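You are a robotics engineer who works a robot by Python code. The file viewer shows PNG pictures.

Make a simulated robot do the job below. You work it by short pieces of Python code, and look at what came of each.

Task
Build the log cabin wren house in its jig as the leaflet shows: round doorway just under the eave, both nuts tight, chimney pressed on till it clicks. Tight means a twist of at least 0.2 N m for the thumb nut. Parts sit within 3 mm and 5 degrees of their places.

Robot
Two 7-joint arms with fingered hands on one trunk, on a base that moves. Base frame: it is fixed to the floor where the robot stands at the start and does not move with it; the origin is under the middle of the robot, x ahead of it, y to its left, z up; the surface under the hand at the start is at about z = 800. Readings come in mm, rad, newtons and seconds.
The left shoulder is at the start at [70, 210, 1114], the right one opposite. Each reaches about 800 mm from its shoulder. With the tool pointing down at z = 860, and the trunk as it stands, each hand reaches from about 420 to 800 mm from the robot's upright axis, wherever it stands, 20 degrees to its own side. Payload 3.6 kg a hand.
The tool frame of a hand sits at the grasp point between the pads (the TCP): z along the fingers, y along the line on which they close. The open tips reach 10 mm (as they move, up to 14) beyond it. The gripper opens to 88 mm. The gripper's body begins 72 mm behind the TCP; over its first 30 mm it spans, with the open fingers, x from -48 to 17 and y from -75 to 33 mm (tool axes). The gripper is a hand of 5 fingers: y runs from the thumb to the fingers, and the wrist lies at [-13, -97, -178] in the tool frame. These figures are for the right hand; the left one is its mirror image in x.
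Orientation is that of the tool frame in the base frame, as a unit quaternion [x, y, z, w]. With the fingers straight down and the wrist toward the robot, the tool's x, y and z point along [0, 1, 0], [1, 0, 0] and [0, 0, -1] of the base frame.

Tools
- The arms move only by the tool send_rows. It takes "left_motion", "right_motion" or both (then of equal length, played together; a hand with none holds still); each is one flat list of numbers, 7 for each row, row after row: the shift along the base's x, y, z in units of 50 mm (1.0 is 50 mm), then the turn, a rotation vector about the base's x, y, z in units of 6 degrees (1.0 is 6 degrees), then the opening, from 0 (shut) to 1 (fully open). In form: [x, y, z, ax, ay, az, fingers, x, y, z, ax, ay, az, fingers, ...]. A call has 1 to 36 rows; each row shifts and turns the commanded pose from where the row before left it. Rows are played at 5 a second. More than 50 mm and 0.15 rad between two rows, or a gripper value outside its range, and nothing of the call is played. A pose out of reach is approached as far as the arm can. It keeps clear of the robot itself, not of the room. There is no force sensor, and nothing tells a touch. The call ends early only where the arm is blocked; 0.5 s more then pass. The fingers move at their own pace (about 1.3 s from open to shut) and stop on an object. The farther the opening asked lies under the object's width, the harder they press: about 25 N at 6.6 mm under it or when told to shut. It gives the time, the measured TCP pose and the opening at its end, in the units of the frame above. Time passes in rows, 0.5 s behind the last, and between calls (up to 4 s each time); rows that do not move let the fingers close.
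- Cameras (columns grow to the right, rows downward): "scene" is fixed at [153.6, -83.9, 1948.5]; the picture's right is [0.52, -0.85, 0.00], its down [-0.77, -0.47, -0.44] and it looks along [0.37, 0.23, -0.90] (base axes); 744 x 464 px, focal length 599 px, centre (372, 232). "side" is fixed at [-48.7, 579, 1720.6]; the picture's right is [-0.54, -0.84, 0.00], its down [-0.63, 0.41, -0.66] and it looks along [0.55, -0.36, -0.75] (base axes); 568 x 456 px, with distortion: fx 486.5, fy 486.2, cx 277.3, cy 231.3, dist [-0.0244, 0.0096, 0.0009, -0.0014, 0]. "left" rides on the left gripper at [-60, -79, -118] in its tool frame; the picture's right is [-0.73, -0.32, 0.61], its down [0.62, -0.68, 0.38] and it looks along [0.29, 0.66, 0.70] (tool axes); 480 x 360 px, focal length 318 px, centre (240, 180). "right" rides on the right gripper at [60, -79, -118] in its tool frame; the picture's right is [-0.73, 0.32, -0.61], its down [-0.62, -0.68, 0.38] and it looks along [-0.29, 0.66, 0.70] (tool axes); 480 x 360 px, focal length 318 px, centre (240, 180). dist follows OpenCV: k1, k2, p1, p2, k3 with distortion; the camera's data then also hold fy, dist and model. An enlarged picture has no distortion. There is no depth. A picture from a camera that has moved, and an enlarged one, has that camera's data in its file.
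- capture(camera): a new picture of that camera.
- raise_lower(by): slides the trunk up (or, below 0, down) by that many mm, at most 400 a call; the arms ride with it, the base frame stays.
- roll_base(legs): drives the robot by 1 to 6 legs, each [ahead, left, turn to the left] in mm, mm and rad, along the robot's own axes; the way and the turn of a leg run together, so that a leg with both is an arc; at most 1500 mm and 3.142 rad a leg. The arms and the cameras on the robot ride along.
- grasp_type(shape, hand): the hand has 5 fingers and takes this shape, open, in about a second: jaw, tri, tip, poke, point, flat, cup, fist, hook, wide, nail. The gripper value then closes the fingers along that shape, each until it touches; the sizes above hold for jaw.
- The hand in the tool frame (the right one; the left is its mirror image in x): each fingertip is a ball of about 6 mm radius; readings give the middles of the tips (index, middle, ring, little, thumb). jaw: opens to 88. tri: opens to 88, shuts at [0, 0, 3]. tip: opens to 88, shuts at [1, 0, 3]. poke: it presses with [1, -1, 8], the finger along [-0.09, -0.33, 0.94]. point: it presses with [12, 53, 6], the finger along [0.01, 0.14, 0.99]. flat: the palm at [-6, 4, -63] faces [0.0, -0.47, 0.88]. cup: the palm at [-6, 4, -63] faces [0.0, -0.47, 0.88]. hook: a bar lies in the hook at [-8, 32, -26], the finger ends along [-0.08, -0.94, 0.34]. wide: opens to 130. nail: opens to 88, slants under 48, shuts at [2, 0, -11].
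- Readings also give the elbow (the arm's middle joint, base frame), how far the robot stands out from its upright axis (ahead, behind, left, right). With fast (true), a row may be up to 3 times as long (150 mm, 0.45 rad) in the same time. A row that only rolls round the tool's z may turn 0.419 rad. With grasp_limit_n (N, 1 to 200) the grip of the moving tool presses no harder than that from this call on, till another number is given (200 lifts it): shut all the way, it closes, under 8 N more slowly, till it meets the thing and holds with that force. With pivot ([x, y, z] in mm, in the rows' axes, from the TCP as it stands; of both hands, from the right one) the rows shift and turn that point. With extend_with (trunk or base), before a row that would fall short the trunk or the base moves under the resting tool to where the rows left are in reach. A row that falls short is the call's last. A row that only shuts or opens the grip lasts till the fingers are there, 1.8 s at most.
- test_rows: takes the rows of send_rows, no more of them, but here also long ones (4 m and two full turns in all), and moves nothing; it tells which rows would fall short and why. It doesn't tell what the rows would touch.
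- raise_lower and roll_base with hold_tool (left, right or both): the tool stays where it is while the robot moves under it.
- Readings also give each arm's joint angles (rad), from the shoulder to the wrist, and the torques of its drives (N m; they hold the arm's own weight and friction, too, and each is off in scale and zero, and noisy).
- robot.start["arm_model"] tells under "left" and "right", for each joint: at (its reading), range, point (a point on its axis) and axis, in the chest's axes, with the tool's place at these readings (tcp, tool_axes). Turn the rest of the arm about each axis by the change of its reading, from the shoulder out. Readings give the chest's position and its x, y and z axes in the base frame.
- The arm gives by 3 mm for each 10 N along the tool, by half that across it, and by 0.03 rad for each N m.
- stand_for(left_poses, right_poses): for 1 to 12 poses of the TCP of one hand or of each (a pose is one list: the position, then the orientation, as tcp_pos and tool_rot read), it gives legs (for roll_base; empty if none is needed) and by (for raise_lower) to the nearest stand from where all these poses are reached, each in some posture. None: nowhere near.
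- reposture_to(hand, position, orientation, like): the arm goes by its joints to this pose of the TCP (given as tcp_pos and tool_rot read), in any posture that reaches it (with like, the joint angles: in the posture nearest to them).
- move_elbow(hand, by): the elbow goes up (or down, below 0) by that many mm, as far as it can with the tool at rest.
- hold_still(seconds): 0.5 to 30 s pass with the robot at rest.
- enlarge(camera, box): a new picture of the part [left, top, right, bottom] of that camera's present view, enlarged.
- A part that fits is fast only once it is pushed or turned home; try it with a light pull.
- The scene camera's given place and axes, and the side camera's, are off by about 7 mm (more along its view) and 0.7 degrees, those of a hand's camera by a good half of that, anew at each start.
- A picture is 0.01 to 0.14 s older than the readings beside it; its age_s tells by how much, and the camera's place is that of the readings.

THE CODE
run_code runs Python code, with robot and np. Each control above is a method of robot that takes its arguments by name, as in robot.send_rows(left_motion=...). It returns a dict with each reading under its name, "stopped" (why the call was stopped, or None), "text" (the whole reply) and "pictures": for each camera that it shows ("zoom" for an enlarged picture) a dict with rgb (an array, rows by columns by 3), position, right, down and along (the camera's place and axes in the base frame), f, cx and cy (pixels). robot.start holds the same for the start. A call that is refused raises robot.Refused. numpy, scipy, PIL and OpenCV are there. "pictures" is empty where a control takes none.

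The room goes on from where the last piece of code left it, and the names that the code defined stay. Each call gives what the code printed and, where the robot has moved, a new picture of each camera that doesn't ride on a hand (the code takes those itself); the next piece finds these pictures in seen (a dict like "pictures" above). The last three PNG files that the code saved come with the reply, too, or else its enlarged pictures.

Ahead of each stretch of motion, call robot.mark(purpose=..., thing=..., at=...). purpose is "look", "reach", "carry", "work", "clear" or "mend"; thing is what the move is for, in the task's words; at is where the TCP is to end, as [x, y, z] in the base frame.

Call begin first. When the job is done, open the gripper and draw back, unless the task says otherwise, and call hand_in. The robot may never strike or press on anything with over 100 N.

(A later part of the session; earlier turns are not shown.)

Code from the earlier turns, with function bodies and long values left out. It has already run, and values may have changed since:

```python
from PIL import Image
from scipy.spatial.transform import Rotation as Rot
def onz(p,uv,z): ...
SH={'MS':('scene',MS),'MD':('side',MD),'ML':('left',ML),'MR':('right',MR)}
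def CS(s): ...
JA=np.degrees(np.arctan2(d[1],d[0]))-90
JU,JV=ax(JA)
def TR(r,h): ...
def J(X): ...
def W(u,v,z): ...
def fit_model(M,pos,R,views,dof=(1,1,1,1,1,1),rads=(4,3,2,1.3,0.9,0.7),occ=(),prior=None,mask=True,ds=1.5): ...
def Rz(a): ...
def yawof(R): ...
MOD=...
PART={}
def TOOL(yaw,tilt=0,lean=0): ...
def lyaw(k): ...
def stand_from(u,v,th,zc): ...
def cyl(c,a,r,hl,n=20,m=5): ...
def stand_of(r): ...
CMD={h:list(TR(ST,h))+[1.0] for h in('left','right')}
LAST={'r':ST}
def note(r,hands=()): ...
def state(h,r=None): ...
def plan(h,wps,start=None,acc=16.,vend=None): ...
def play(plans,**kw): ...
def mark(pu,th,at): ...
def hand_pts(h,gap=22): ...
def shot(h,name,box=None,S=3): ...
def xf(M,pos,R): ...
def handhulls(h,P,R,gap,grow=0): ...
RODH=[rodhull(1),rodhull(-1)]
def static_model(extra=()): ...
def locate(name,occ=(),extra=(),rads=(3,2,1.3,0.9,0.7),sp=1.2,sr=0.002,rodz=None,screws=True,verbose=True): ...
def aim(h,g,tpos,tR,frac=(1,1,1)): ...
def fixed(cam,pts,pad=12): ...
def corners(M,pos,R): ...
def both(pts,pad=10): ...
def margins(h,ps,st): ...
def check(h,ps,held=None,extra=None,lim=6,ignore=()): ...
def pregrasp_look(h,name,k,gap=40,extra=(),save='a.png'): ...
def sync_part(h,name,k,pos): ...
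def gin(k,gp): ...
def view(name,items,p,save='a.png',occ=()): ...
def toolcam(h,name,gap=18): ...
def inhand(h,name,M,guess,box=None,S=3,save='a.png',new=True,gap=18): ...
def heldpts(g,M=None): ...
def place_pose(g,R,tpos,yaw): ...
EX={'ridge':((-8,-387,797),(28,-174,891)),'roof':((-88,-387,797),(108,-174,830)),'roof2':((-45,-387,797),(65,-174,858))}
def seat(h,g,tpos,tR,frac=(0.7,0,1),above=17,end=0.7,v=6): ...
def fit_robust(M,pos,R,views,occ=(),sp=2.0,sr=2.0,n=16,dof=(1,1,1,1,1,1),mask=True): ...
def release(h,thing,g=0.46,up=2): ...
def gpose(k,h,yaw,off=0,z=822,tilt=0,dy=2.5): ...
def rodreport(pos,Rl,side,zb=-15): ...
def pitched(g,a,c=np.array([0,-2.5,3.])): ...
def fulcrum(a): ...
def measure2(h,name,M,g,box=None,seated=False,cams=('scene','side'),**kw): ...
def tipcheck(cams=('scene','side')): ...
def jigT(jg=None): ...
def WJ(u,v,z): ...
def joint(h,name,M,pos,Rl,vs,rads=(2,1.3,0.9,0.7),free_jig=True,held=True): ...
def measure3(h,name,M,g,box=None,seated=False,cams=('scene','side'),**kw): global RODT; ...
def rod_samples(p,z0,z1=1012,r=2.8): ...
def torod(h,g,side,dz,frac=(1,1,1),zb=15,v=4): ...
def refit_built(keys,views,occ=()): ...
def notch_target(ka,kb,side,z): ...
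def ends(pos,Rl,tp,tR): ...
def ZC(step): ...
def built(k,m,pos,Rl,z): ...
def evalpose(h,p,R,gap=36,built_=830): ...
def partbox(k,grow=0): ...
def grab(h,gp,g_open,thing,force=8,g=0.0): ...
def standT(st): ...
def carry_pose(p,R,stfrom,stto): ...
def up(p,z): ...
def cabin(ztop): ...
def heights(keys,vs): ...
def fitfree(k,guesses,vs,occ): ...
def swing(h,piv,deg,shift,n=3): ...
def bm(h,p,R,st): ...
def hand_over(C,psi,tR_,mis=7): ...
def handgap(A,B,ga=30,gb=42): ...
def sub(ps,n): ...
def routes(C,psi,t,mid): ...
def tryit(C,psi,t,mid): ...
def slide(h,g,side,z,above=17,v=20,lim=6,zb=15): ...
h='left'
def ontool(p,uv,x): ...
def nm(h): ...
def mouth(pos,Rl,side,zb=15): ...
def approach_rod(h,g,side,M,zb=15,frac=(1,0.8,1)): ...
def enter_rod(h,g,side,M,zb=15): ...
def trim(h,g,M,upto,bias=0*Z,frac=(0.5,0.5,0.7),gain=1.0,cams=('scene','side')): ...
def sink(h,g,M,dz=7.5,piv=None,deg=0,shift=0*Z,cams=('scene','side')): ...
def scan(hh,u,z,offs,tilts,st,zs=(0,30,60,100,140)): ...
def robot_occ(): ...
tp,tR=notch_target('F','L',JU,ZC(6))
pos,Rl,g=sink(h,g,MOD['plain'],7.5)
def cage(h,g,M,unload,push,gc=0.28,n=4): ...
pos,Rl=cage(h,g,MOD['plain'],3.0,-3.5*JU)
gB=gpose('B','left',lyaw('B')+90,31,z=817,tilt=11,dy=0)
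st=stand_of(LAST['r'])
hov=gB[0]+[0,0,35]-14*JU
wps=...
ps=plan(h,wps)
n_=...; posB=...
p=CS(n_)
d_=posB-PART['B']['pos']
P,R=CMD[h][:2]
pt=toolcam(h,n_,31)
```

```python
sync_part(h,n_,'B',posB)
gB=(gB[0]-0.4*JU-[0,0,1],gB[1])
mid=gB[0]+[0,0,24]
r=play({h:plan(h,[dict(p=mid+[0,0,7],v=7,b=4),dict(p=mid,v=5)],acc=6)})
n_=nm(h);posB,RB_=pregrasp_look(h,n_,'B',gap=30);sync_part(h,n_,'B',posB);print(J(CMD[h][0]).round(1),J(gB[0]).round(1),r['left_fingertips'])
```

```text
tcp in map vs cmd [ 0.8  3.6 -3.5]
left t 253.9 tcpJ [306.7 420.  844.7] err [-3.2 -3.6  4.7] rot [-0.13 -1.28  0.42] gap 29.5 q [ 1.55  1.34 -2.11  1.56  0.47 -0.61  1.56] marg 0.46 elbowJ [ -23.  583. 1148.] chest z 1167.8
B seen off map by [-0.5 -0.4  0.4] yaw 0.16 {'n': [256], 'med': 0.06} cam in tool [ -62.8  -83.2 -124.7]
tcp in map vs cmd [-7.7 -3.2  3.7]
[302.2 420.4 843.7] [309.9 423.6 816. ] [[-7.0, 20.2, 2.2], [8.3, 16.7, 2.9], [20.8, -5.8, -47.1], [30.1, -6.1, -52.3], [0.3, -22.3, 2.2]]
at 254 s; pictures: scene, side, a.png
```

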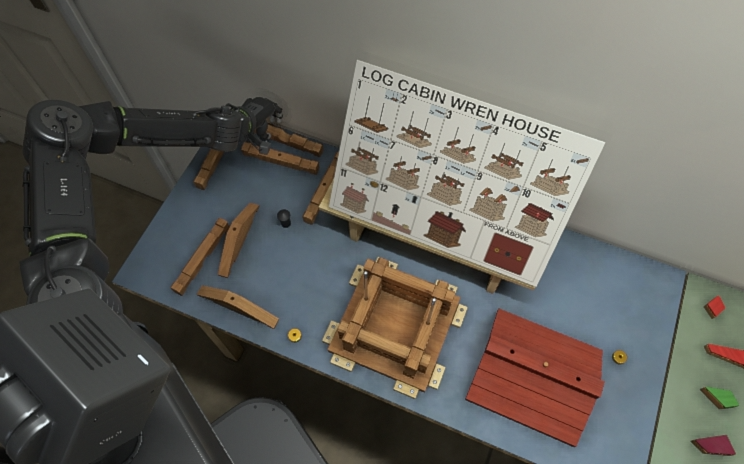

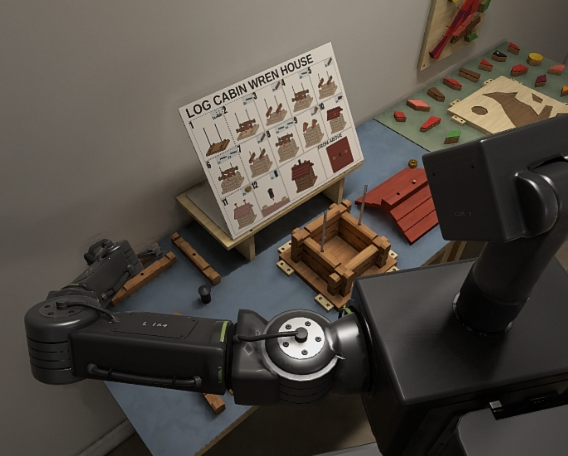

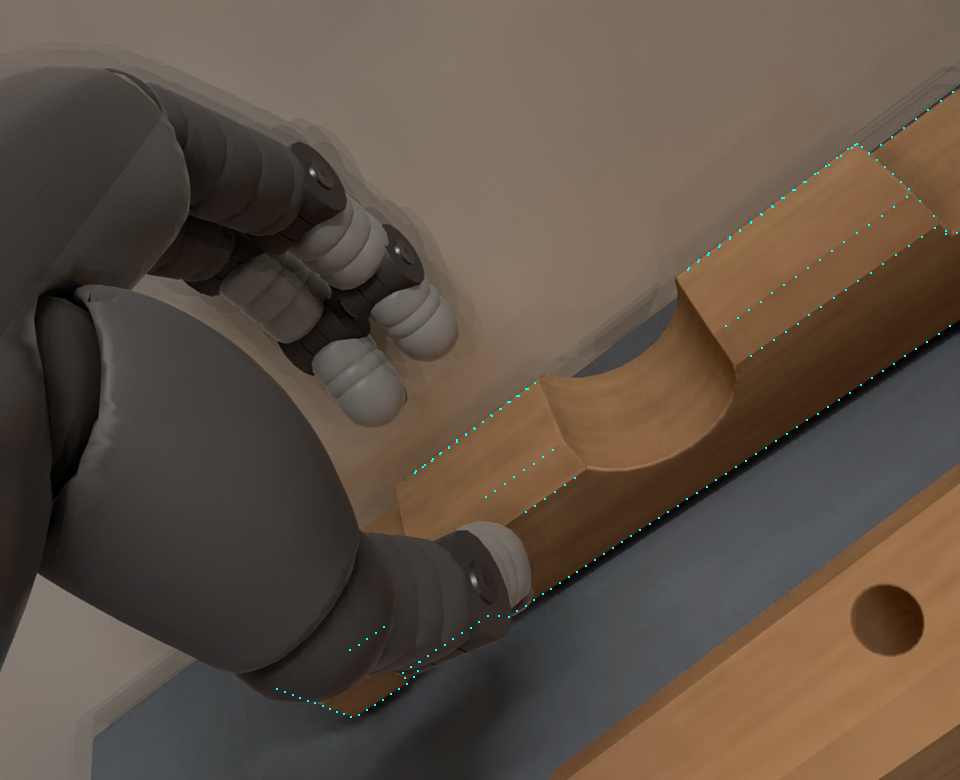

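```python
print(LAST['r']['left_joint torques'])
P,R=CMD[h][:2]
mark('mend','lower door log',P-3*JU+[0,0,4])
r=play({h:[(P-3.5*JU+[0,0,1.5],R,0.335),(P-7*JU+[0,0,3],R,0.335)]});print(r['left_fingertips'],r['left_joint torques'])
n_=nm(h);posB,RB_=pregrasp_look(h,n_,'B',gap=30);sync_part(h,n_,'B',posB);print(J(CMD[h][0]).round(1))
v=fixed('side',np.array([CMD[h][0]+[dx,dy,dz] for dx in(-50,50) for dy in(-50,50) for dz in(-30,90)]),2);Image.fromarray(v['rgb']).save('b.png')
v=fixed('scene',np.array([CMD[h][0]+[dx,dy,dz] for dx in(-50,50) for dy in(-50,50) for dz in(-30,90)]),2);Image.fromarray(v['rgb']).save('c.png')
st=stand_of(LAST['r'])
for tilt in (18,22,25):
    R=TOOL(0,tilt,0);p=W(-61,0,ZC(6))-R@np.array([-30,-2.5,5])
    print(tilt,[margins('left',[(p,R,0)],(st[0],st[1],st[2],zc)) for zc in (950,1000,1050,1100,1165)])
    print('   base back',[margins('left',[(p,R,0)],stand_from(-417+du,230+dv,th,1165)) for du,dv,th in((-60,0,-30),(-100,0,-30),(0,0,-15),(0,0,-45),(-60,-60,-20),(0,60,-30))])
```

```text
[11.67, -1.06, 11.08, -2.09, -0.89, 0.72, -0.01]
left t 255.0 tcpJ [300.6 420.5 842.3] err [ 5.4  0.1 -4.4] rot [ 0.04 -0.23  0.35] gap 32.6 q [ 1.56  1.35 -2.11  1.59  0.49 -0.62  1.53] marg 0.46 elbowJ [ -28.  587. 1154.] chest z 1166.0
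[[-7.0, 20.2, 2.2], [6.8, 24.0, 4.1], [20.8, -5.8, -47.1], [30.1, -6.1, -52.3], [0.3, -22.3, 2.2]] [12.83, -0.8, 10.95, -1.56, -0.81, 0.65, -0.01]
B seen off map by [ 0.6  0.6 -0.6] yaw 0.18 {'n': [259], 'med': 0.035} cam in tool [ -57.7  -71.9 -113.5]
tcp in map vs cmd [ 4.4  0.6 -4.2]
[299.6 421.1 842.6]
18 ['0.14/170/j1', '0.16/162/j6', '0.13/162/j2', '0.08/155/j6', '-0.01/155/j2']
   base back ['0.06/155/j3', '0.08/148/j3', '-0.06/140/j2', '-0.07/148/j7', '0.08/155/j2', '-0.02/148/j2']
22 ['0.15/170/j1', '0.12/170/j2', '0.09/162/j2', '0.01/155/j6', '-0.05/155/j2']
   base back ['0.06/155/j3', '0.01/148/j6', '-0.13/140/j6', '-0.11/170/j7', '0.04/155/j2', '-0.06/148/j6']
25 ['0.13/170/j6', '0.10/170/j2', '0.06/162/j6', '-0.04/162/j2', '-0.08/155/j2']
   base back ['0.01/155/j6', '0.00/155/j3', '-0.18/140/j6', '-0.11/162/j7', '0.01/155/j6', '-0.11/148/j6']
at 255 s; pictures: scene, side, a.png, b.png, c.png
```

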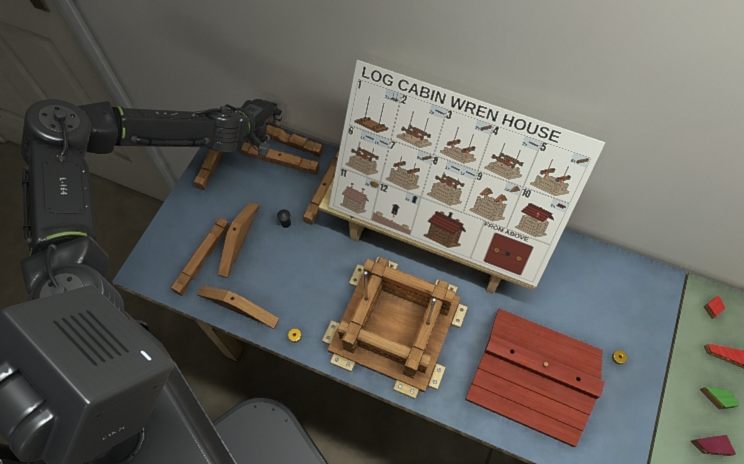

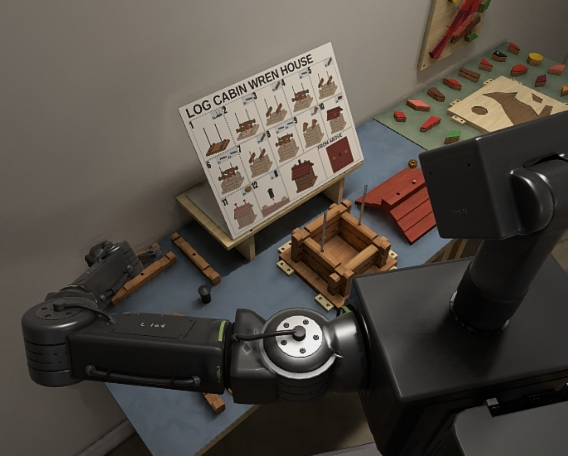

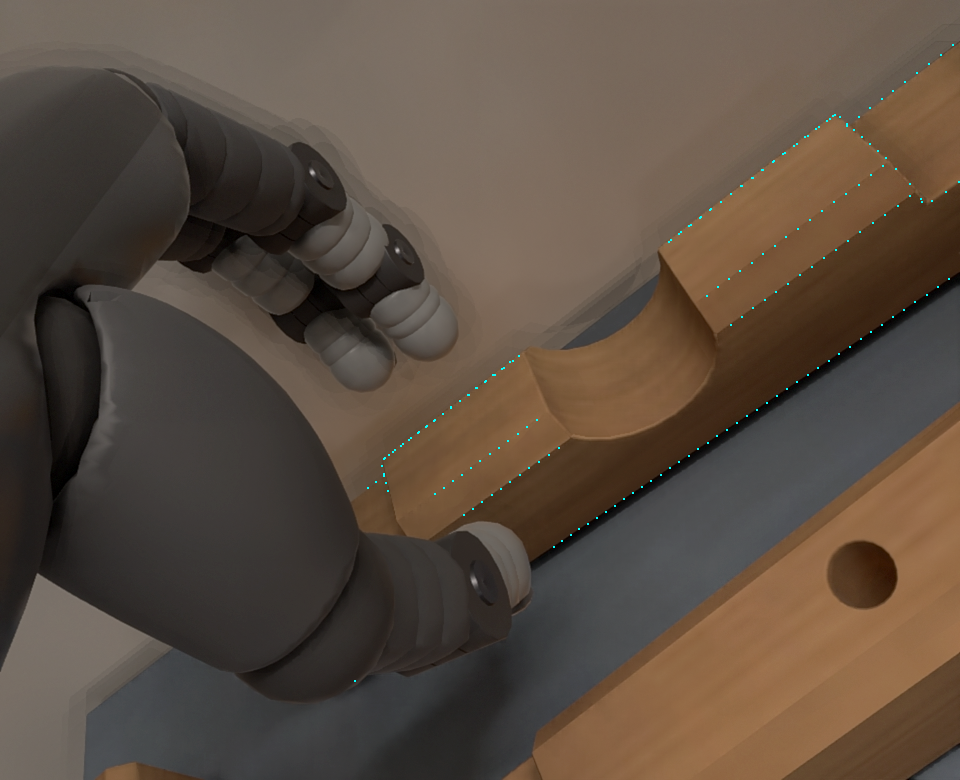

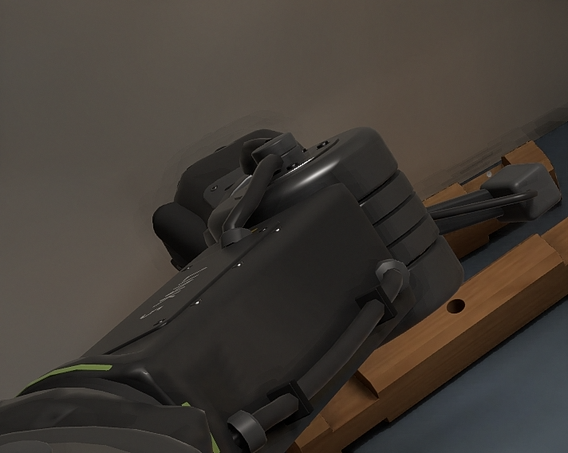

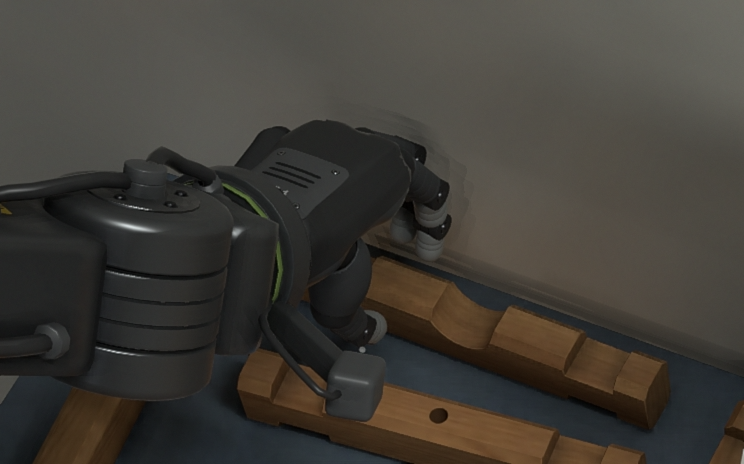

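```python
P,R=CMD[h][:2];pt=toolcam(h,n_,31)
out=[]
for uv in((520,606),(505,636),(460,655),(405,674),(350,686),(305,702),(255,688),(200,660),(120,616),(40,572)):
    q=ontool(pt,uv,0);out.append(q[1:]);print(uv,q.round(1))
out=np.array(out);out[:,0]+=1.7
for tau in (15,17,19,21,24):
    c,s=np.cos(np.radians(tau)),np.sin(np.radians(tau))
    for zt in (817,820):
        U=309.7+out[:,0]*c+out[:,1]*s;Zz=zt+out[:,0]*s-out[:,1]*c
        Ui=np.interp(np.linspace(0,len(U)-1,200),np.arange(len(U)),U);Zi=np.interp(np.linspace(0,len(U)-1,200),np.arange(len(U)),Zz)
        sd=np.maximum.reduce([Ui-262.2,Zi-827,((Ui-262.2)+(Zi-823))*0.707])
        print(tau,zt,'thumb to C %.1f'%sd.min(),'knuckle to wall %.1f'%(340.3-309.7-(33.2*c-33*s+7.5)),'finger height %.1f'%(zt+14.5*s-2.8*c))
```

```text
(520, 606) [  0.  -27.7   5.5]
(505, 636) [  0.  -33.   -2.4]
(460, 655) [  0.  -36.8 -15.5]
(405, 674) [  0.  -40.1 -28.2]
(350, 686) [  0.  -42.1 -38.4]
(305, 702) [  0.  -44.1 -45.9]
(255, 688) [  0.  -43.2 -52.2]
(200, 660) [  0.  -41.1 -58.3]
(120, 616) [  0.  -38.1 -66.4]
(40, 572) [  0.  -35.3 -73.8]
15 817 thumb to C 7.8 knuckle to wall -0.4 finger height 818.0
15 820 thumb to C 9.1 knuckle to wall -0.4 finger height 821.0
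17 817 thumb to C 6.8 knuckle to wall 1.0 finger height 818.6
17 820 thumb to C 8.3 knuckle to wall 1.0 finger height 821.6
19 817 thumb to C 5.9 knuckle to wall 2.5 finger height 819.1
19 820 thumb to C 7.4 knuckle to wall 2.5 finger height 822.1
21 817 thumb to C 4.8 knuckle to wall 3.9 finger height 819.6
21 820 thumb to C 6.5 knuckle to wall 3.9 finger height 822.6
24 817 thumb to C 3.3 knuckle to wall 6.2 finger height 820.3
24 820 thumb to C 5.0 knuckle to wall 6.2 finger height 823.3
at 255 s; pictures: none, as the robot has not moved
```

```python
_hp=hand_pts
def hand_pts(h,gap=22):
    d=_hp(h,gap);gq=gap/2+6;s=-1 if h=='left' else 1
    d['fing']=np.vstack([d['fing'],cyl(np.array([-7.*s,gq*0.55+22,-33]),np.array([1.,0,0]),7.5,7,10,2)]);return d
gB=gpose('B','left',lyaw('B')+90,31,z=817,tilt=20,dy=0);gB=(gB[0]+(309.6-J(gB[0])[0])*JU,gB[1])
mid=gB[0]+[0,0,25]
mark('reach','lower door log',gB[0])
r=play({h:plan(h,[dict(p=mid+[0,0,10]-4*JU,R=gB[1],v=14,b=4),dict(p=mid+[0,0,4]-1.5*JU,v=4,b=2),dict(p=mid-1.5*JU,v=4)],acc=8)})
n_=nm(h);posB,RB_=pregrasp_look(h,n_,'B',gap=30);sync_part(h,n_,'B',posB);print(J(CMD[h][0]).round(1),J(gB[0]).round(1),r['left_fingertips'],r['left_joint torques'])
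```

```text
left t 257.2 tcpJ [308.8 423.1 845.1] err [ 0.7 -0.5  3.1] rot [-0.03 -0.72 -0.15] gap 31.3 q [ 1.44  1.36 -2.05  1.61  0.11 -0.65  1.84] marg 0.52 elbowJ [ -32.  590. 1145.] chest z 1167.2
B seen off map by [ 0.1 -0.9 -0.5] yaw 0.08 {'n': [227], 'med': 0.067} cam in tool [ -61.   -77.5 -121.2]
tcp in map vs cmd [-2.3 -1.   2. ]
[305.8 422.6 844. ] [309.6 423.6 817. ] [[-7.0, 20.2, 2.2], [7.0, 21.2, 2.7], [20.8, -5.8, -47.1], [30.1, -6.1, -52.3], [0.3, -22.3, 2.2]] [8.77, 0.8, 8.28, -1.38, -0.43, -0.36, 0.04]
at 257 s; pictures: scene, side, a.png
```

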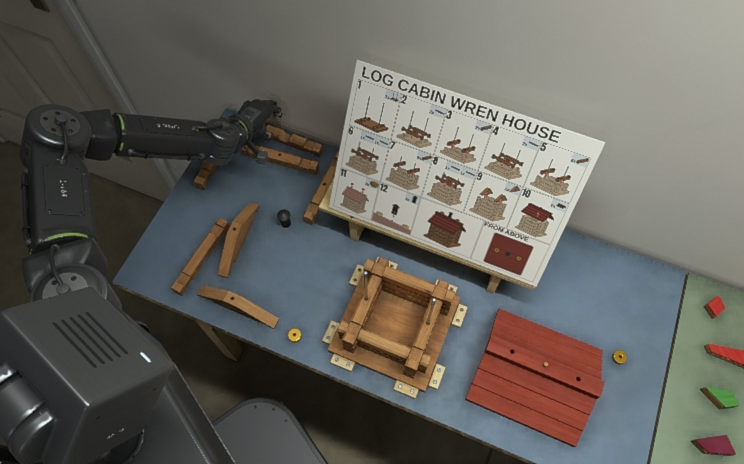

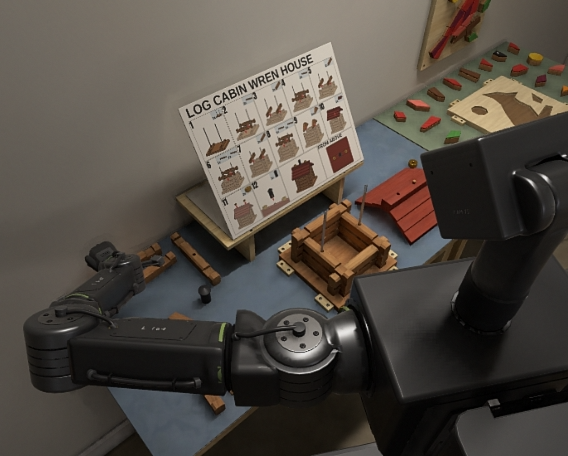

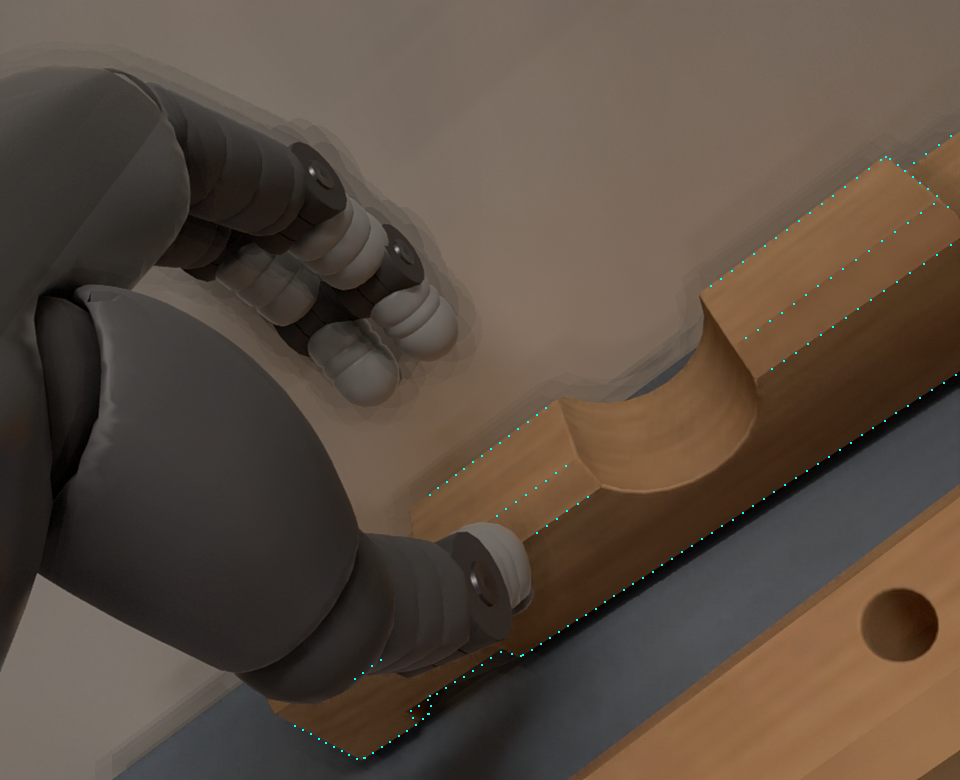

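```python
P,R=CMD[h][:2]
p=P+0.4*JU+0.5*JV;p[2]=816.2
r=play({h:plan(h,[dict(p=p,v=6)],acc=6)})
n_=nm(h);posB,RB_=pregrasp_look(h,n_,'B',gap=30);print(r['left_fingertips'],r['left_joint torques'])
v1,v2=both(np.array([W(u,v,z) for u in(235,340) for v in(290,490) for z in(798,830)]),4)
for k in 'BC': fitfree(k,[(PART[k]['pos'],PART[k]['R'])],[v1,v2],robot_occ())
```

```text
left t 259.0 tcpJ [310.  422.5 816.3] err [ 3.8 -0.6  0.1] rot [-0.05 -0.74 -0.07] gap 30.7 q [ 1.35  1.31 -2.03  1.54  0.02 -0.63  1.97] marg 0.53 elbowJ [ -21.  580. 1131.] chest z 1167.2
B seen off map by [-0.   1.1 -0.8] yaw 0.05 {'n': [236], 'med': 0.034} cam in tool [ -58.4  -75.4 -117.9]
[[-7.0, 20.2, 2.2], [8.2, 19.8, 4.5], [20.8, -5.8, -47.1], [30.1, -6.1, -52.3], [-0.2, -20.8, 2.2]] [9.78, 1.48, 7.65, -1.52, -0.32, -0.2, -0.03]
B [309.6 392.8 812.3] [0.4 0.1 0.3] {'n': [364, 299], 'med': 0.111}
C [255.2 380.4 812. ] [ 0.2 -0.1  0.1] {'n': [486, 175], 'med': 0.089}
at 259 s; pictures: scene, side, a.png
```

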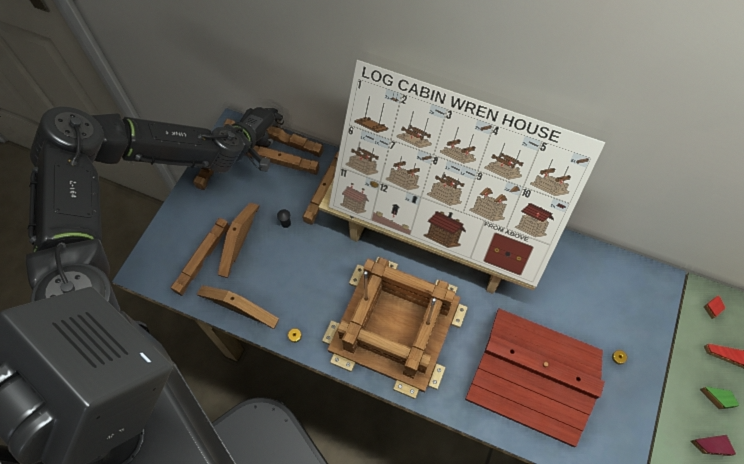

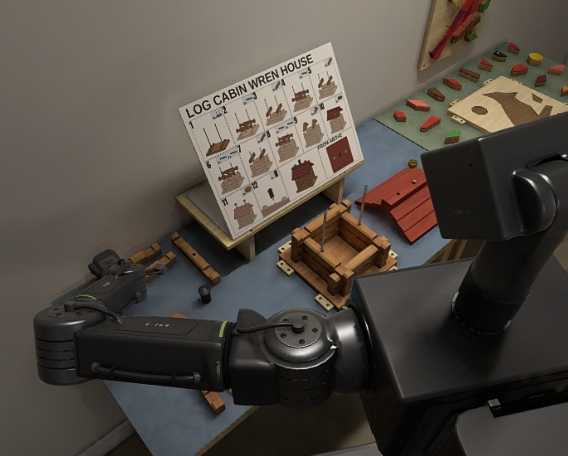

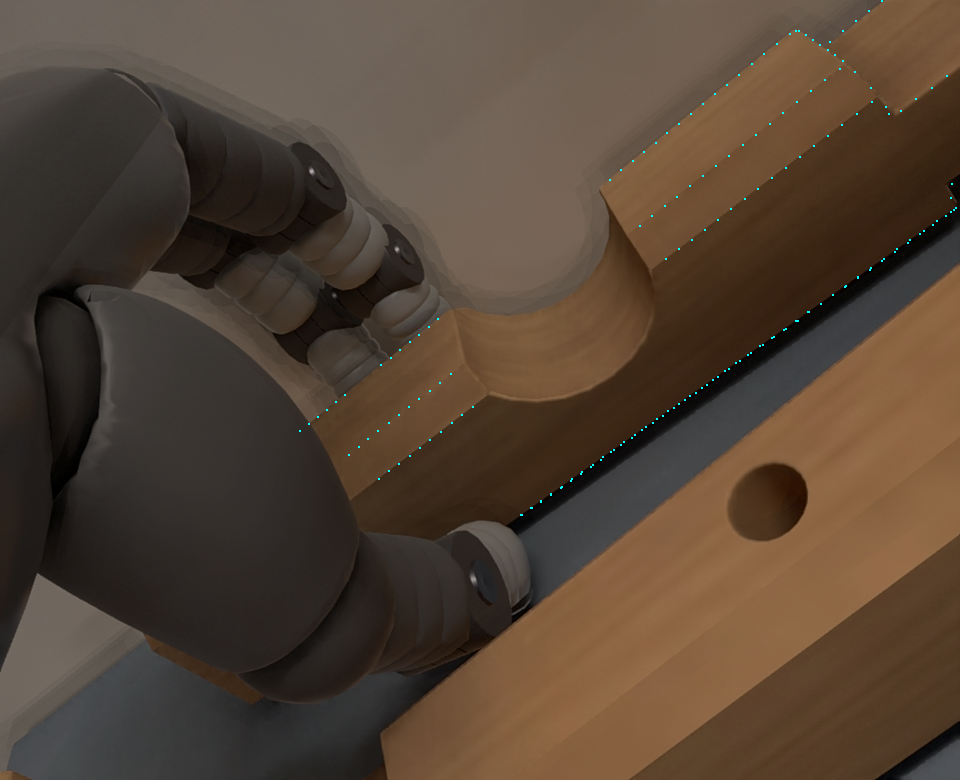

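```python
sync_part(h,n_,'B',posB)
P,R=CMD[h][:2]
r=play({h:[(P,R,0.0)]},grasp_limit_n=8);print(r['left_fingertips'])
g=(R.T@(PART['B']['pos']-P),R.T@PART['B']['R'])
over=W(182,425,868)
mark('carry','lower door log',W(182,425,817))
ps=plan(h,[dict(p=P-3*JU+[0,0,14],v=10,b=6),dict(p=P-10*JU+[0,0,58],v=22,b=25),dict(p=W(184,425,872),v=30,b=20),dict(p=W(182,425,836),v=15)],acc=10)
if check(h,ps,held=heldpts(g),extra={'C':partbox('C')},lim=-3):
    r=play({h:ps});g=inhand(h,nm(h),MOD['dlow'],g,box=[110,60,480,360])
    P,R=CMD[h][:2];Rl=R@g[1];print('log at',J(P+R@g[0]).round(1),'lean u,v',np.degrees((Rz(JA).T@Rl[:,2])[:2]).round(1))
```

```text
tcp in map vs cmd [ 0.9 -0.4 -0.2]
left t 260.1 tcpJ [311.  421.4 816.6] err [ 3.9 -1.3  0.6] rot [ 0.   -0.07 -0.07] gap 20.6 q [ 1.36  1.31 -2.04  1.53  0.04 -0.62  1.96] marg 0.53 elbowJ [ -22.  578. 1133.] chest z 1167.6
[[-6.8, 16.0, 3.3], [7.3, 15.3, 2.6], [20.4, -6.5, -48.5], [29.9, -6.1, -53.7], [0.1, -15.6, 2.2]]
12 rows; every row is in reach ; near {'wall': (11, 'fing'), 'C': (0, 'thumb')} margin 0.39
left t 263.1 tcpJ [187.9 425.  836. ] err [ 5.9 -0.   0. ] rot [-0.14  0.1  -0.1 ] gap 19.6 q [ 1.36  1.6  -2.08  2.07 -0.1  -0.89  1.95] marg 0.44 elbowJ [ -86.  635. 1150.] chest z 1165.9
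in tool [-30.3   1.1   6.8] turn vs guess (tool axes) [-6.4  4.  -0.1] {'n': [282], 'med': 0.041, 'scores': [213, 213, 213, 213]}
log at [184.9 394.6 830. ] lean u,v [-6.3 -3.7]
at 263 s; pictures: scene, side, a.png
```

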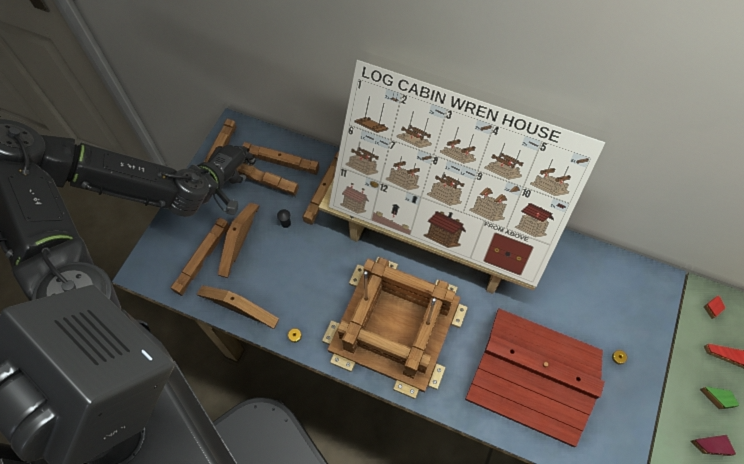

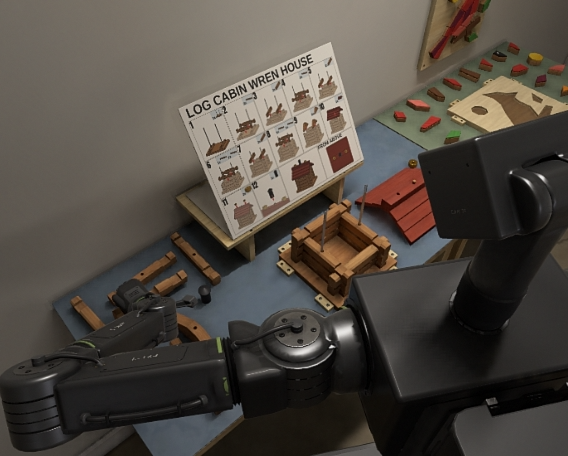

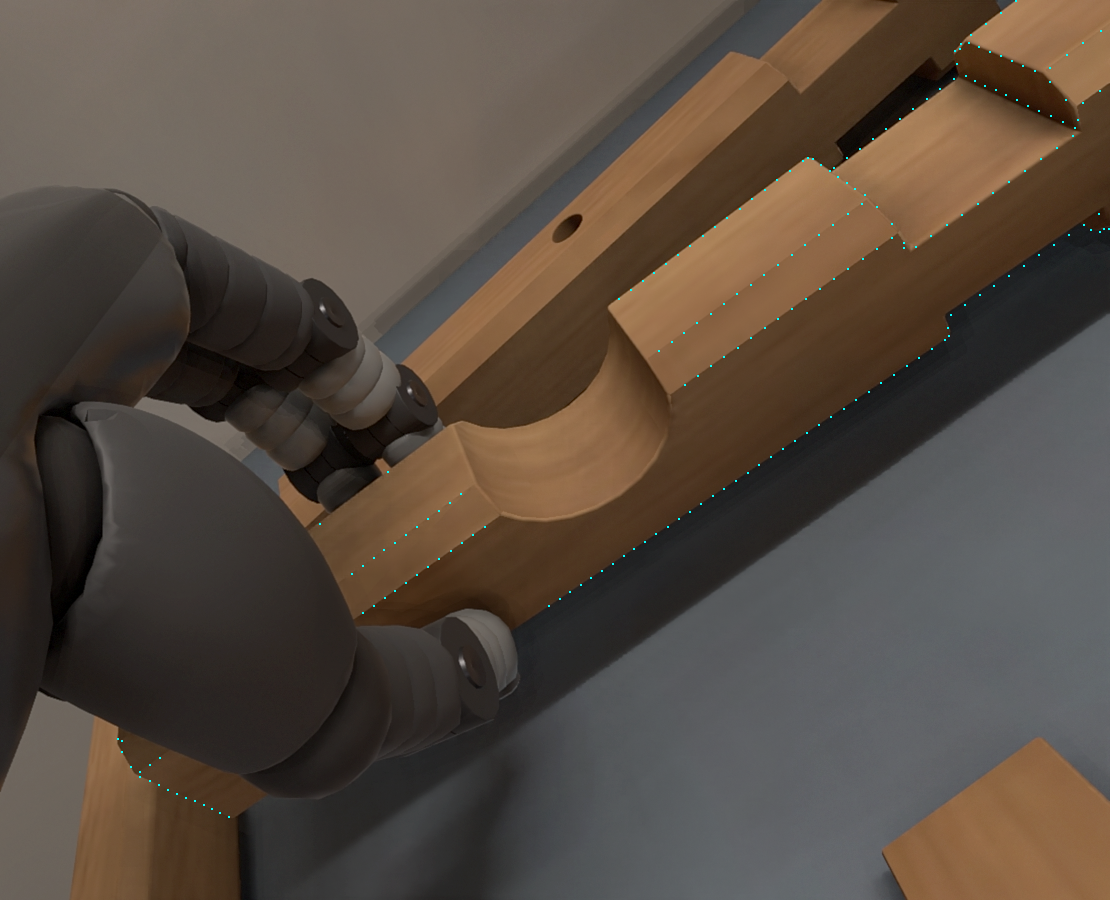

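```python
tp,tR=notch_target('F','L',-JU,ZC(6));print(J(tp),yawof(tR)-JA)
st=stand_of(LAST['r'])
for fr in ((1,1,1),(0.6,1.3,1),(0.6,1.6,1)):
    pl,Rp=aim(h,g,tp,tR,frac=fr)
    wps=[dict(p=P+[0,0,75],b=40,v=30),dict(p=W(135,315,1030),R=TOOL(-38,12),b=70),dict(p=W(60,130,1085),R=TOOL(-42,12),b=60),dict(p=up(pl,1075),R=Rp,b=25),dict(p=pl+[0,0,22],v=28)]
    ps=plan(h,wps,acc=14)
    print(fr,np.degrees(Rot.from_matrix(TOOL(0).T@Rp).as_rotvec()).round(1));print(margins(h,ps,st))
    check(h,ps+[(pl,Rp,0)],held=heldpts(g),extra=EX,lim=12)
    print(margins(h,ps,(st[0],st[1],st[2],1100)))
```

```text
[-62.352   0.056 889.4  ] 90.27426984080982
(1, 1, 1) [-13.6  -3.9   0.6]
0.42/50/j4 0.38/50/j4 0.32/58/j4 0.27/58/j4 0.23/58/j4 0.20/58/j4 0.19/65/j4 0.20/65/j4 0.18/72/j4 0.13/72/j4 0.11/80/j4 0.12/88/j4 0.12/95/j4 0.10/110/j4 0.11/125/j4 0.15/140/j4 0.22/155/j4 0.26/162/j1 0.26/162/j2 0.21/162/j2 0.17/155/j6 0.17/155/j2 0.12/155/j2 0.08/155/j7 0.07/155/j7
26 rows; every row is in reach ; near {'rodL': (34, 'fing'), 'rodL_log': (30, 'log')} margin 0.03
0.30/58/j4 0.27/65/j4 0.23/72/j4 0.20/72/j4 0.19/72/j4 0.18/72/j4 0.20/72/j4 0.22/72/j4 0.19/72/j6 0.19/80/j4 0.18/88/j4 0.20/95/j4 0.21/102/j4 0.19/118/j4 0.20/132/j4 0.20/148/j1 0.19/155/j1 0.15/162/j1 0.19/162/j1 0.24/162/j6 0.26/162/j6 0.23/162/j2 0.17/162/j2 0.17/155/j6 0.17/155/j6
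(0.6, 1.3, 1) [-11.7  -2.5   0.8]
0.42/50/j4 0.38/50/j4 0.32/58/j4 0.27/58/j4 0.23/58/j4 0.20/58/j4 0.19/65/j4 0.20/65/j4 0.18/72/j4 0.13/72/j4 0.11/80/j4 0.12/88/j4 0.12/95/j4 0.11/110/j4 0.12/125/j4 0.16/140/j4 0.24/155/j4 0.26/162/j1 0.27/162/j2 0.22/162/j2 0.20/155/j6 0.19/155/j2 0.14/155/j2 0.10/155/j2 0.10/148/j6
26 rows; every row is in reach ; near {'rodL': (33, 'fing'), 'rodL_log': (29, 'log'), 'rodR_log': (39, 'log')} margin 0.05
0.30/58/j4 0.27/65/j4 0.23/72/j4 0.20/72/j4 0.19/72/j4 0.18/72/j4 0.20/72/j4 0.22/72/j4 0.19/72/j6 0.19/80/j4 0.18/88/j4 0.20/95/j4 0.21/102/j4 0.20/118/j4 0.21/132/j4 0.20/140/j6 0.19/155/j1 0.15/162/j1 0.19/162/j1 0.24/162/j1 0.28/162/j6 0.24/162/j2 0.19/155/j6 0.20/155/j6 0.20/155/j6
(0.6, 1.6, 1) [-9.8 -2.5  0.8]
0.42/50/j4 0.38/50/j4 0.32/58/j4 0.27/58/j4 0.23/58/j4 0.20/58/j4 0.19/65/j4 0.20/65/j4 0.18/72/j4 0.13/72/j4 0.11/80/j4 0.12/88/j4 0.12/95/j4 0.11/110/j4 0.13/125/j4 0.17/140/j4 0.25/155/j4 0.25/162/j1 0.28/162/j2 0.23/162/j2 0.23/155/j6 0.20/155/j2 0.15/155/j2 0.13/148/j6 0.13/148/j6
26 rows; every row is in reach ; near {'rodL': (32, 'fing'), 'rodL_log': (29, 'log'), 'rodR_log': (38, 'log')} margin 0.05
0.30/58/j4 0.27/65/j4 0.23/72/j4 0.20/72/j4 0.19/72/j4 0.18/72/j4 0.20/72/j4 0.22/72/j4 0.19/72/j6 0.19/80/j4 0.18/88/j4 0.20/95/j4 0.21/102/j4 0.20/118/j4 0.22/132/j4 0.22/140/j6 0.18/155/j1 0.15/155/j6 0.19/162/j1 0.23/162/j1 0.28/162/j1 0.25/162/j2 0.22/155/j6 0.23/155/j6 0.22/155/j2
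at 263 s; pictures: scene, side
```

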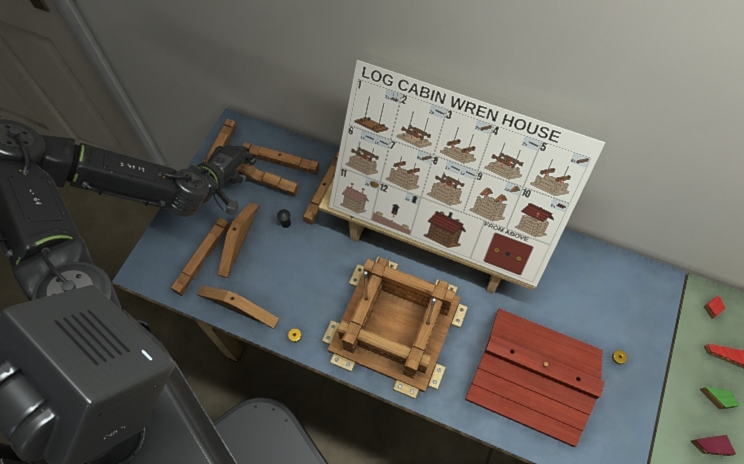

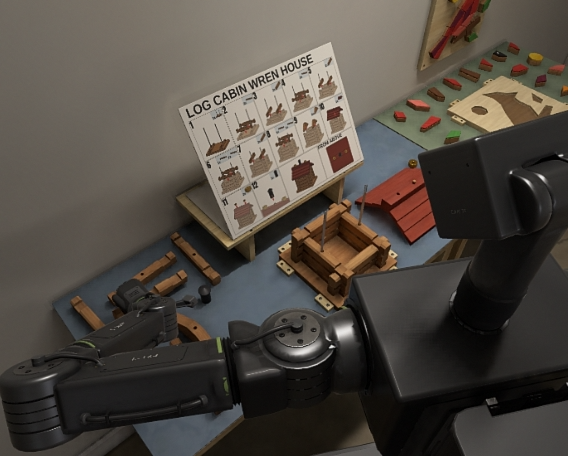

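```python
pl,Rp=aim(h,g,tp,tR,frac=(0.8,1.15,1))
wps=[dict(p=P+[0,0,75],b=40,v=30),dict(p=W(140,315,1035),R=TOOL(-42,12),b=70),dict(p=W(65,130,1085),R=TOOL(-46,12),b=60),dict(p=up(pl,1080),R=Rp,b=25),dict(p=pl+[0,0,90],v=28)]
ps=plan(h,wps,acc=14)
if check(h,ps,held=heldpts(g),extra=EX,lim=15):
    mark('carry','lower door log',pl);r=play({h:ps})
    if not r['stopped']:
        z0={k:TR(r,k)[0][2] for k in CMD}
        r=note(robot.raise_lower(by=-65));print(r['stopped'])
        for k in CMD: CMD[k][0]=CMD[k][0]+[0,0,-65];state(k)
        pos,Rl,g=measure3(h,nm(h),MOD['dlow'],g,seated=True);ends(pos,Rl,tp,tR)
```

```text
24 rows; every row is in reach ; near {'rodL': (36, 'fing'), 'rodL_log': (35, 'log')} margin 0.06
left t 269.1 tcpJ [-59.2  30.7 981.5] err [ 5.2 -0.1 -2.6] rot [-0.12 -0.01  0.14] gap 19.1 q [ 2.27 -0.09 -2.18  2.19  1.36 -1.41  2.72] marg 0.01 elbowJ [ -71.  212. 1349.] chest z 1167.7
None
left t 270.6 tcpJ [-58.9  31.1 917.7] err [ 5.5  0.4 -1.4] rot [-0.12 -0.01  0.14] gap 20.0 q [ 2.27 -0.09 -2.18  2.19  1.36 -1.41  2.72] marg 0.01 elbowJ [ -66.  213. 1286.] chest z 1102.6
right t 270.6 tcpJ [-352.3 -293.8  909. ] err [-2.  -2.4 -1.6] rot [ 0.18 -0.15 -0.15] gap 55.6 q [-0.88  1.02  1.1   2.1   1.86 -1.34 -0.79] marg 0.08 elbowJ [-688. -174. 1004.] chest z 1102.6
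locate L57 shiftJ [-1.6 -0.8  1. ] rot cam [-0.06  0.04  0.08] n [1297, 24] screws 1 med 0.13
in tool [-30.5   1.2   9.8] turn [-5.7  6.  -0.8] {'n': [316], 'med': 0.03, 'scores': [247, 247, 246, 246]} | tcp in map vs cmd [ 4.1  1.3 -0.2]
  joint: plate [-0.74  0.7  -0.02] cam rot [-0.06  0.05  0.06] 0log:229/0.05 0jig:654/0.08 0rod:24/0.11 1log:241/0.08 1jig:355/0.10 1rod:59/0.11 2log:84/0.11 2jig:147/0.10
  joint moves log by [-0.9  0.7  0.1]
   notch ends | J[-63.  61.]: along 2.0 across -1.6 up 28.5 | J[-62. -61.]: along 2.8 across -7.0 up 15.4 | roll -4.7
at 271 s; pictures: scene, side, a.png, b.png
```

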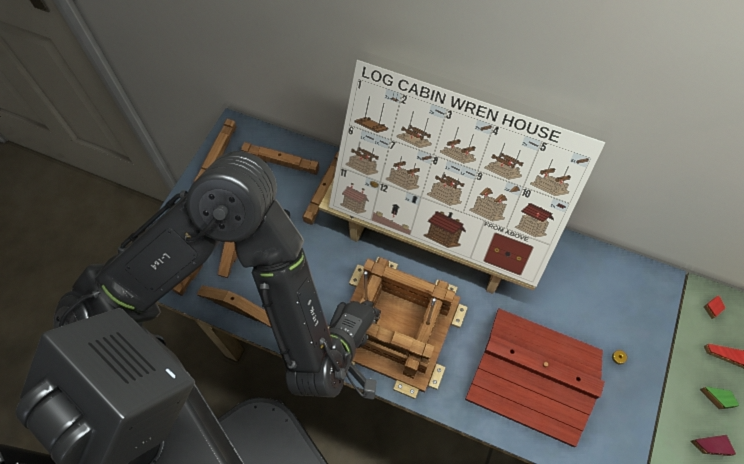

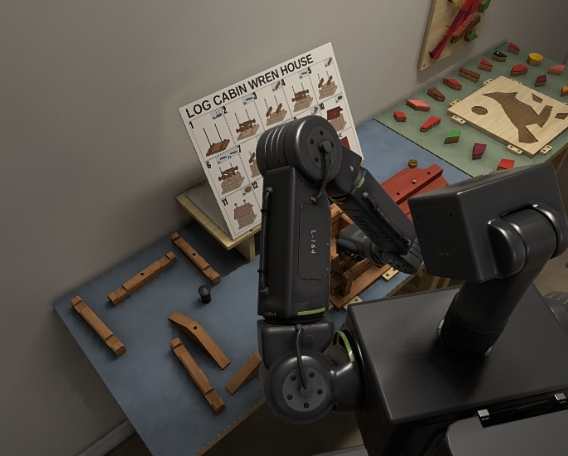

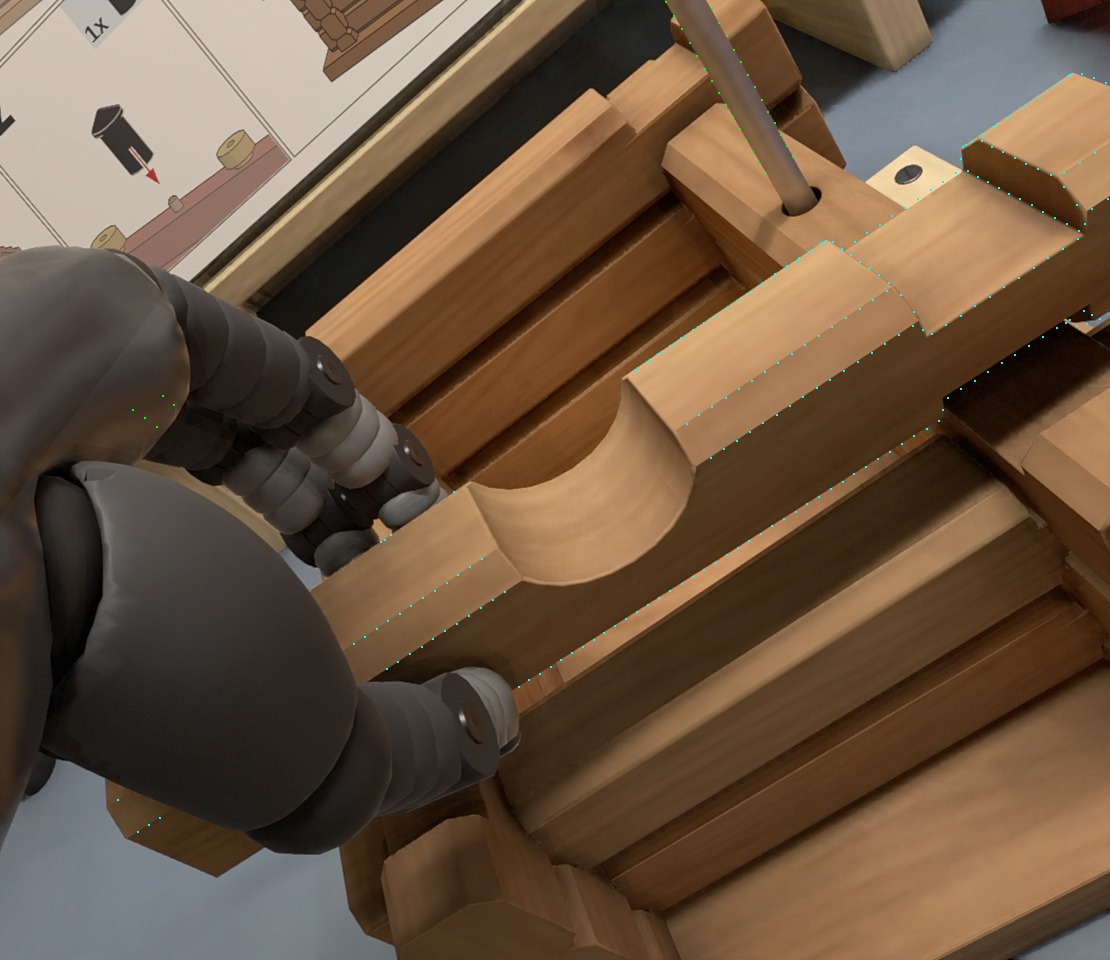

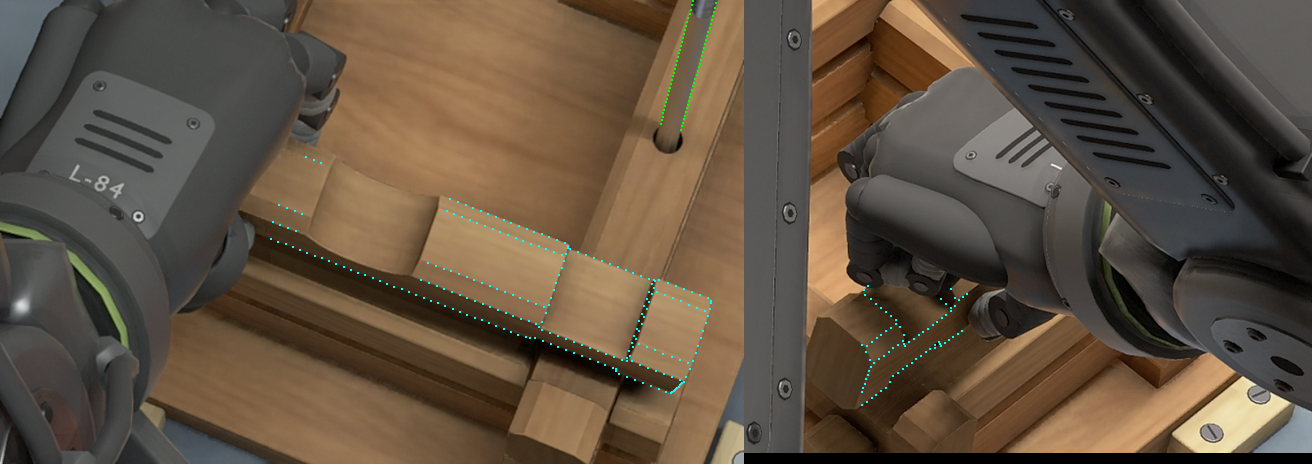

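```python
p,R=aim(h,g,tp+[0,0,13.5],tR,frac=(0.8,0.9,1))
print((Rz(JA).T@(p-CMD[h][0])).round(1),np.degrees(Rot.from_matrix(TOOL(0).T@R).as_rotvec()).round(1))
ps=plan(h,[dict(p=p+[0,0,7],R=R,v=6),dict(p=p,v=4)],acc=6)
print(margins(h,ps,stand_of(LAST['r'])))
if check(h,ps+[(p-[0,0,13],R,0.)],lim=8):
    r=play({h:ps});pos,Rl,g=measure3(h,nm(h),MOD['dlow'],g,seated=True);ends(pos,Rl,tp,tR)
```

```text
[ -2.  -1. -11.] [-8.5 -8.4  2.3]
0.19/155/j6 0.21/155/j6 0.22/155/j6 0.21/155/j7 0.20/155/j7 0.19/155/j7 0.18/155/j7 0.18/148/j6 0.18/148/j6 0.18/148/j6
11 rows; every row is in reach ; near {'rodL': (29, 'fing')} margin 0.15
left t 273.0 tcpJ [-63.8  30.4 905.4] err [-0.7 -1.4 -2.6] rot [ 0.07 -0.06 -0.03] gap 19.6 q [ 2.23 -0.02 -2.19  2.24  1.24 -1.35  2.79] marg 0.06 elbowJ [ -47.  226. 1281.] chest z 1102.4
locate L58 shiftJ [-1. -1.  1.] rot cam [-0.14  0.1   0.1 ] n [1419, 21] screws 0 med 0.13
in tool [-29.8   0.9   8.8] turn [ 0.3 -0.2  1.5] {'n': [311], 'med': 0.028, 'scores': [241, 241, 240, 240]} | tcp in map vs cmd [ 0.  -1.5 -0.6]
  joint: plate [-0.66  0.71 -0.05] cam rot [-0.19  0.04  0.17] 0log:227/0.05 0jig:702/0.08 0rod:21/0.33 1log:280/0.09 1jig:314/0.08 1rod:53/0.10 2log:128/0.16 2jig:155/0.12 2rod:3/0.10
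  joint moves log by [-0.6  0.4  0. ]
   notch ends | J[-63.  61.]: along -0.1 across -0.8 up 15.0 | J[-62. -61.]: along -0.0 across 3.0 up 12.1 | roll -0.2
at 273 s; pictures: scene, side, a.png, b.png
```

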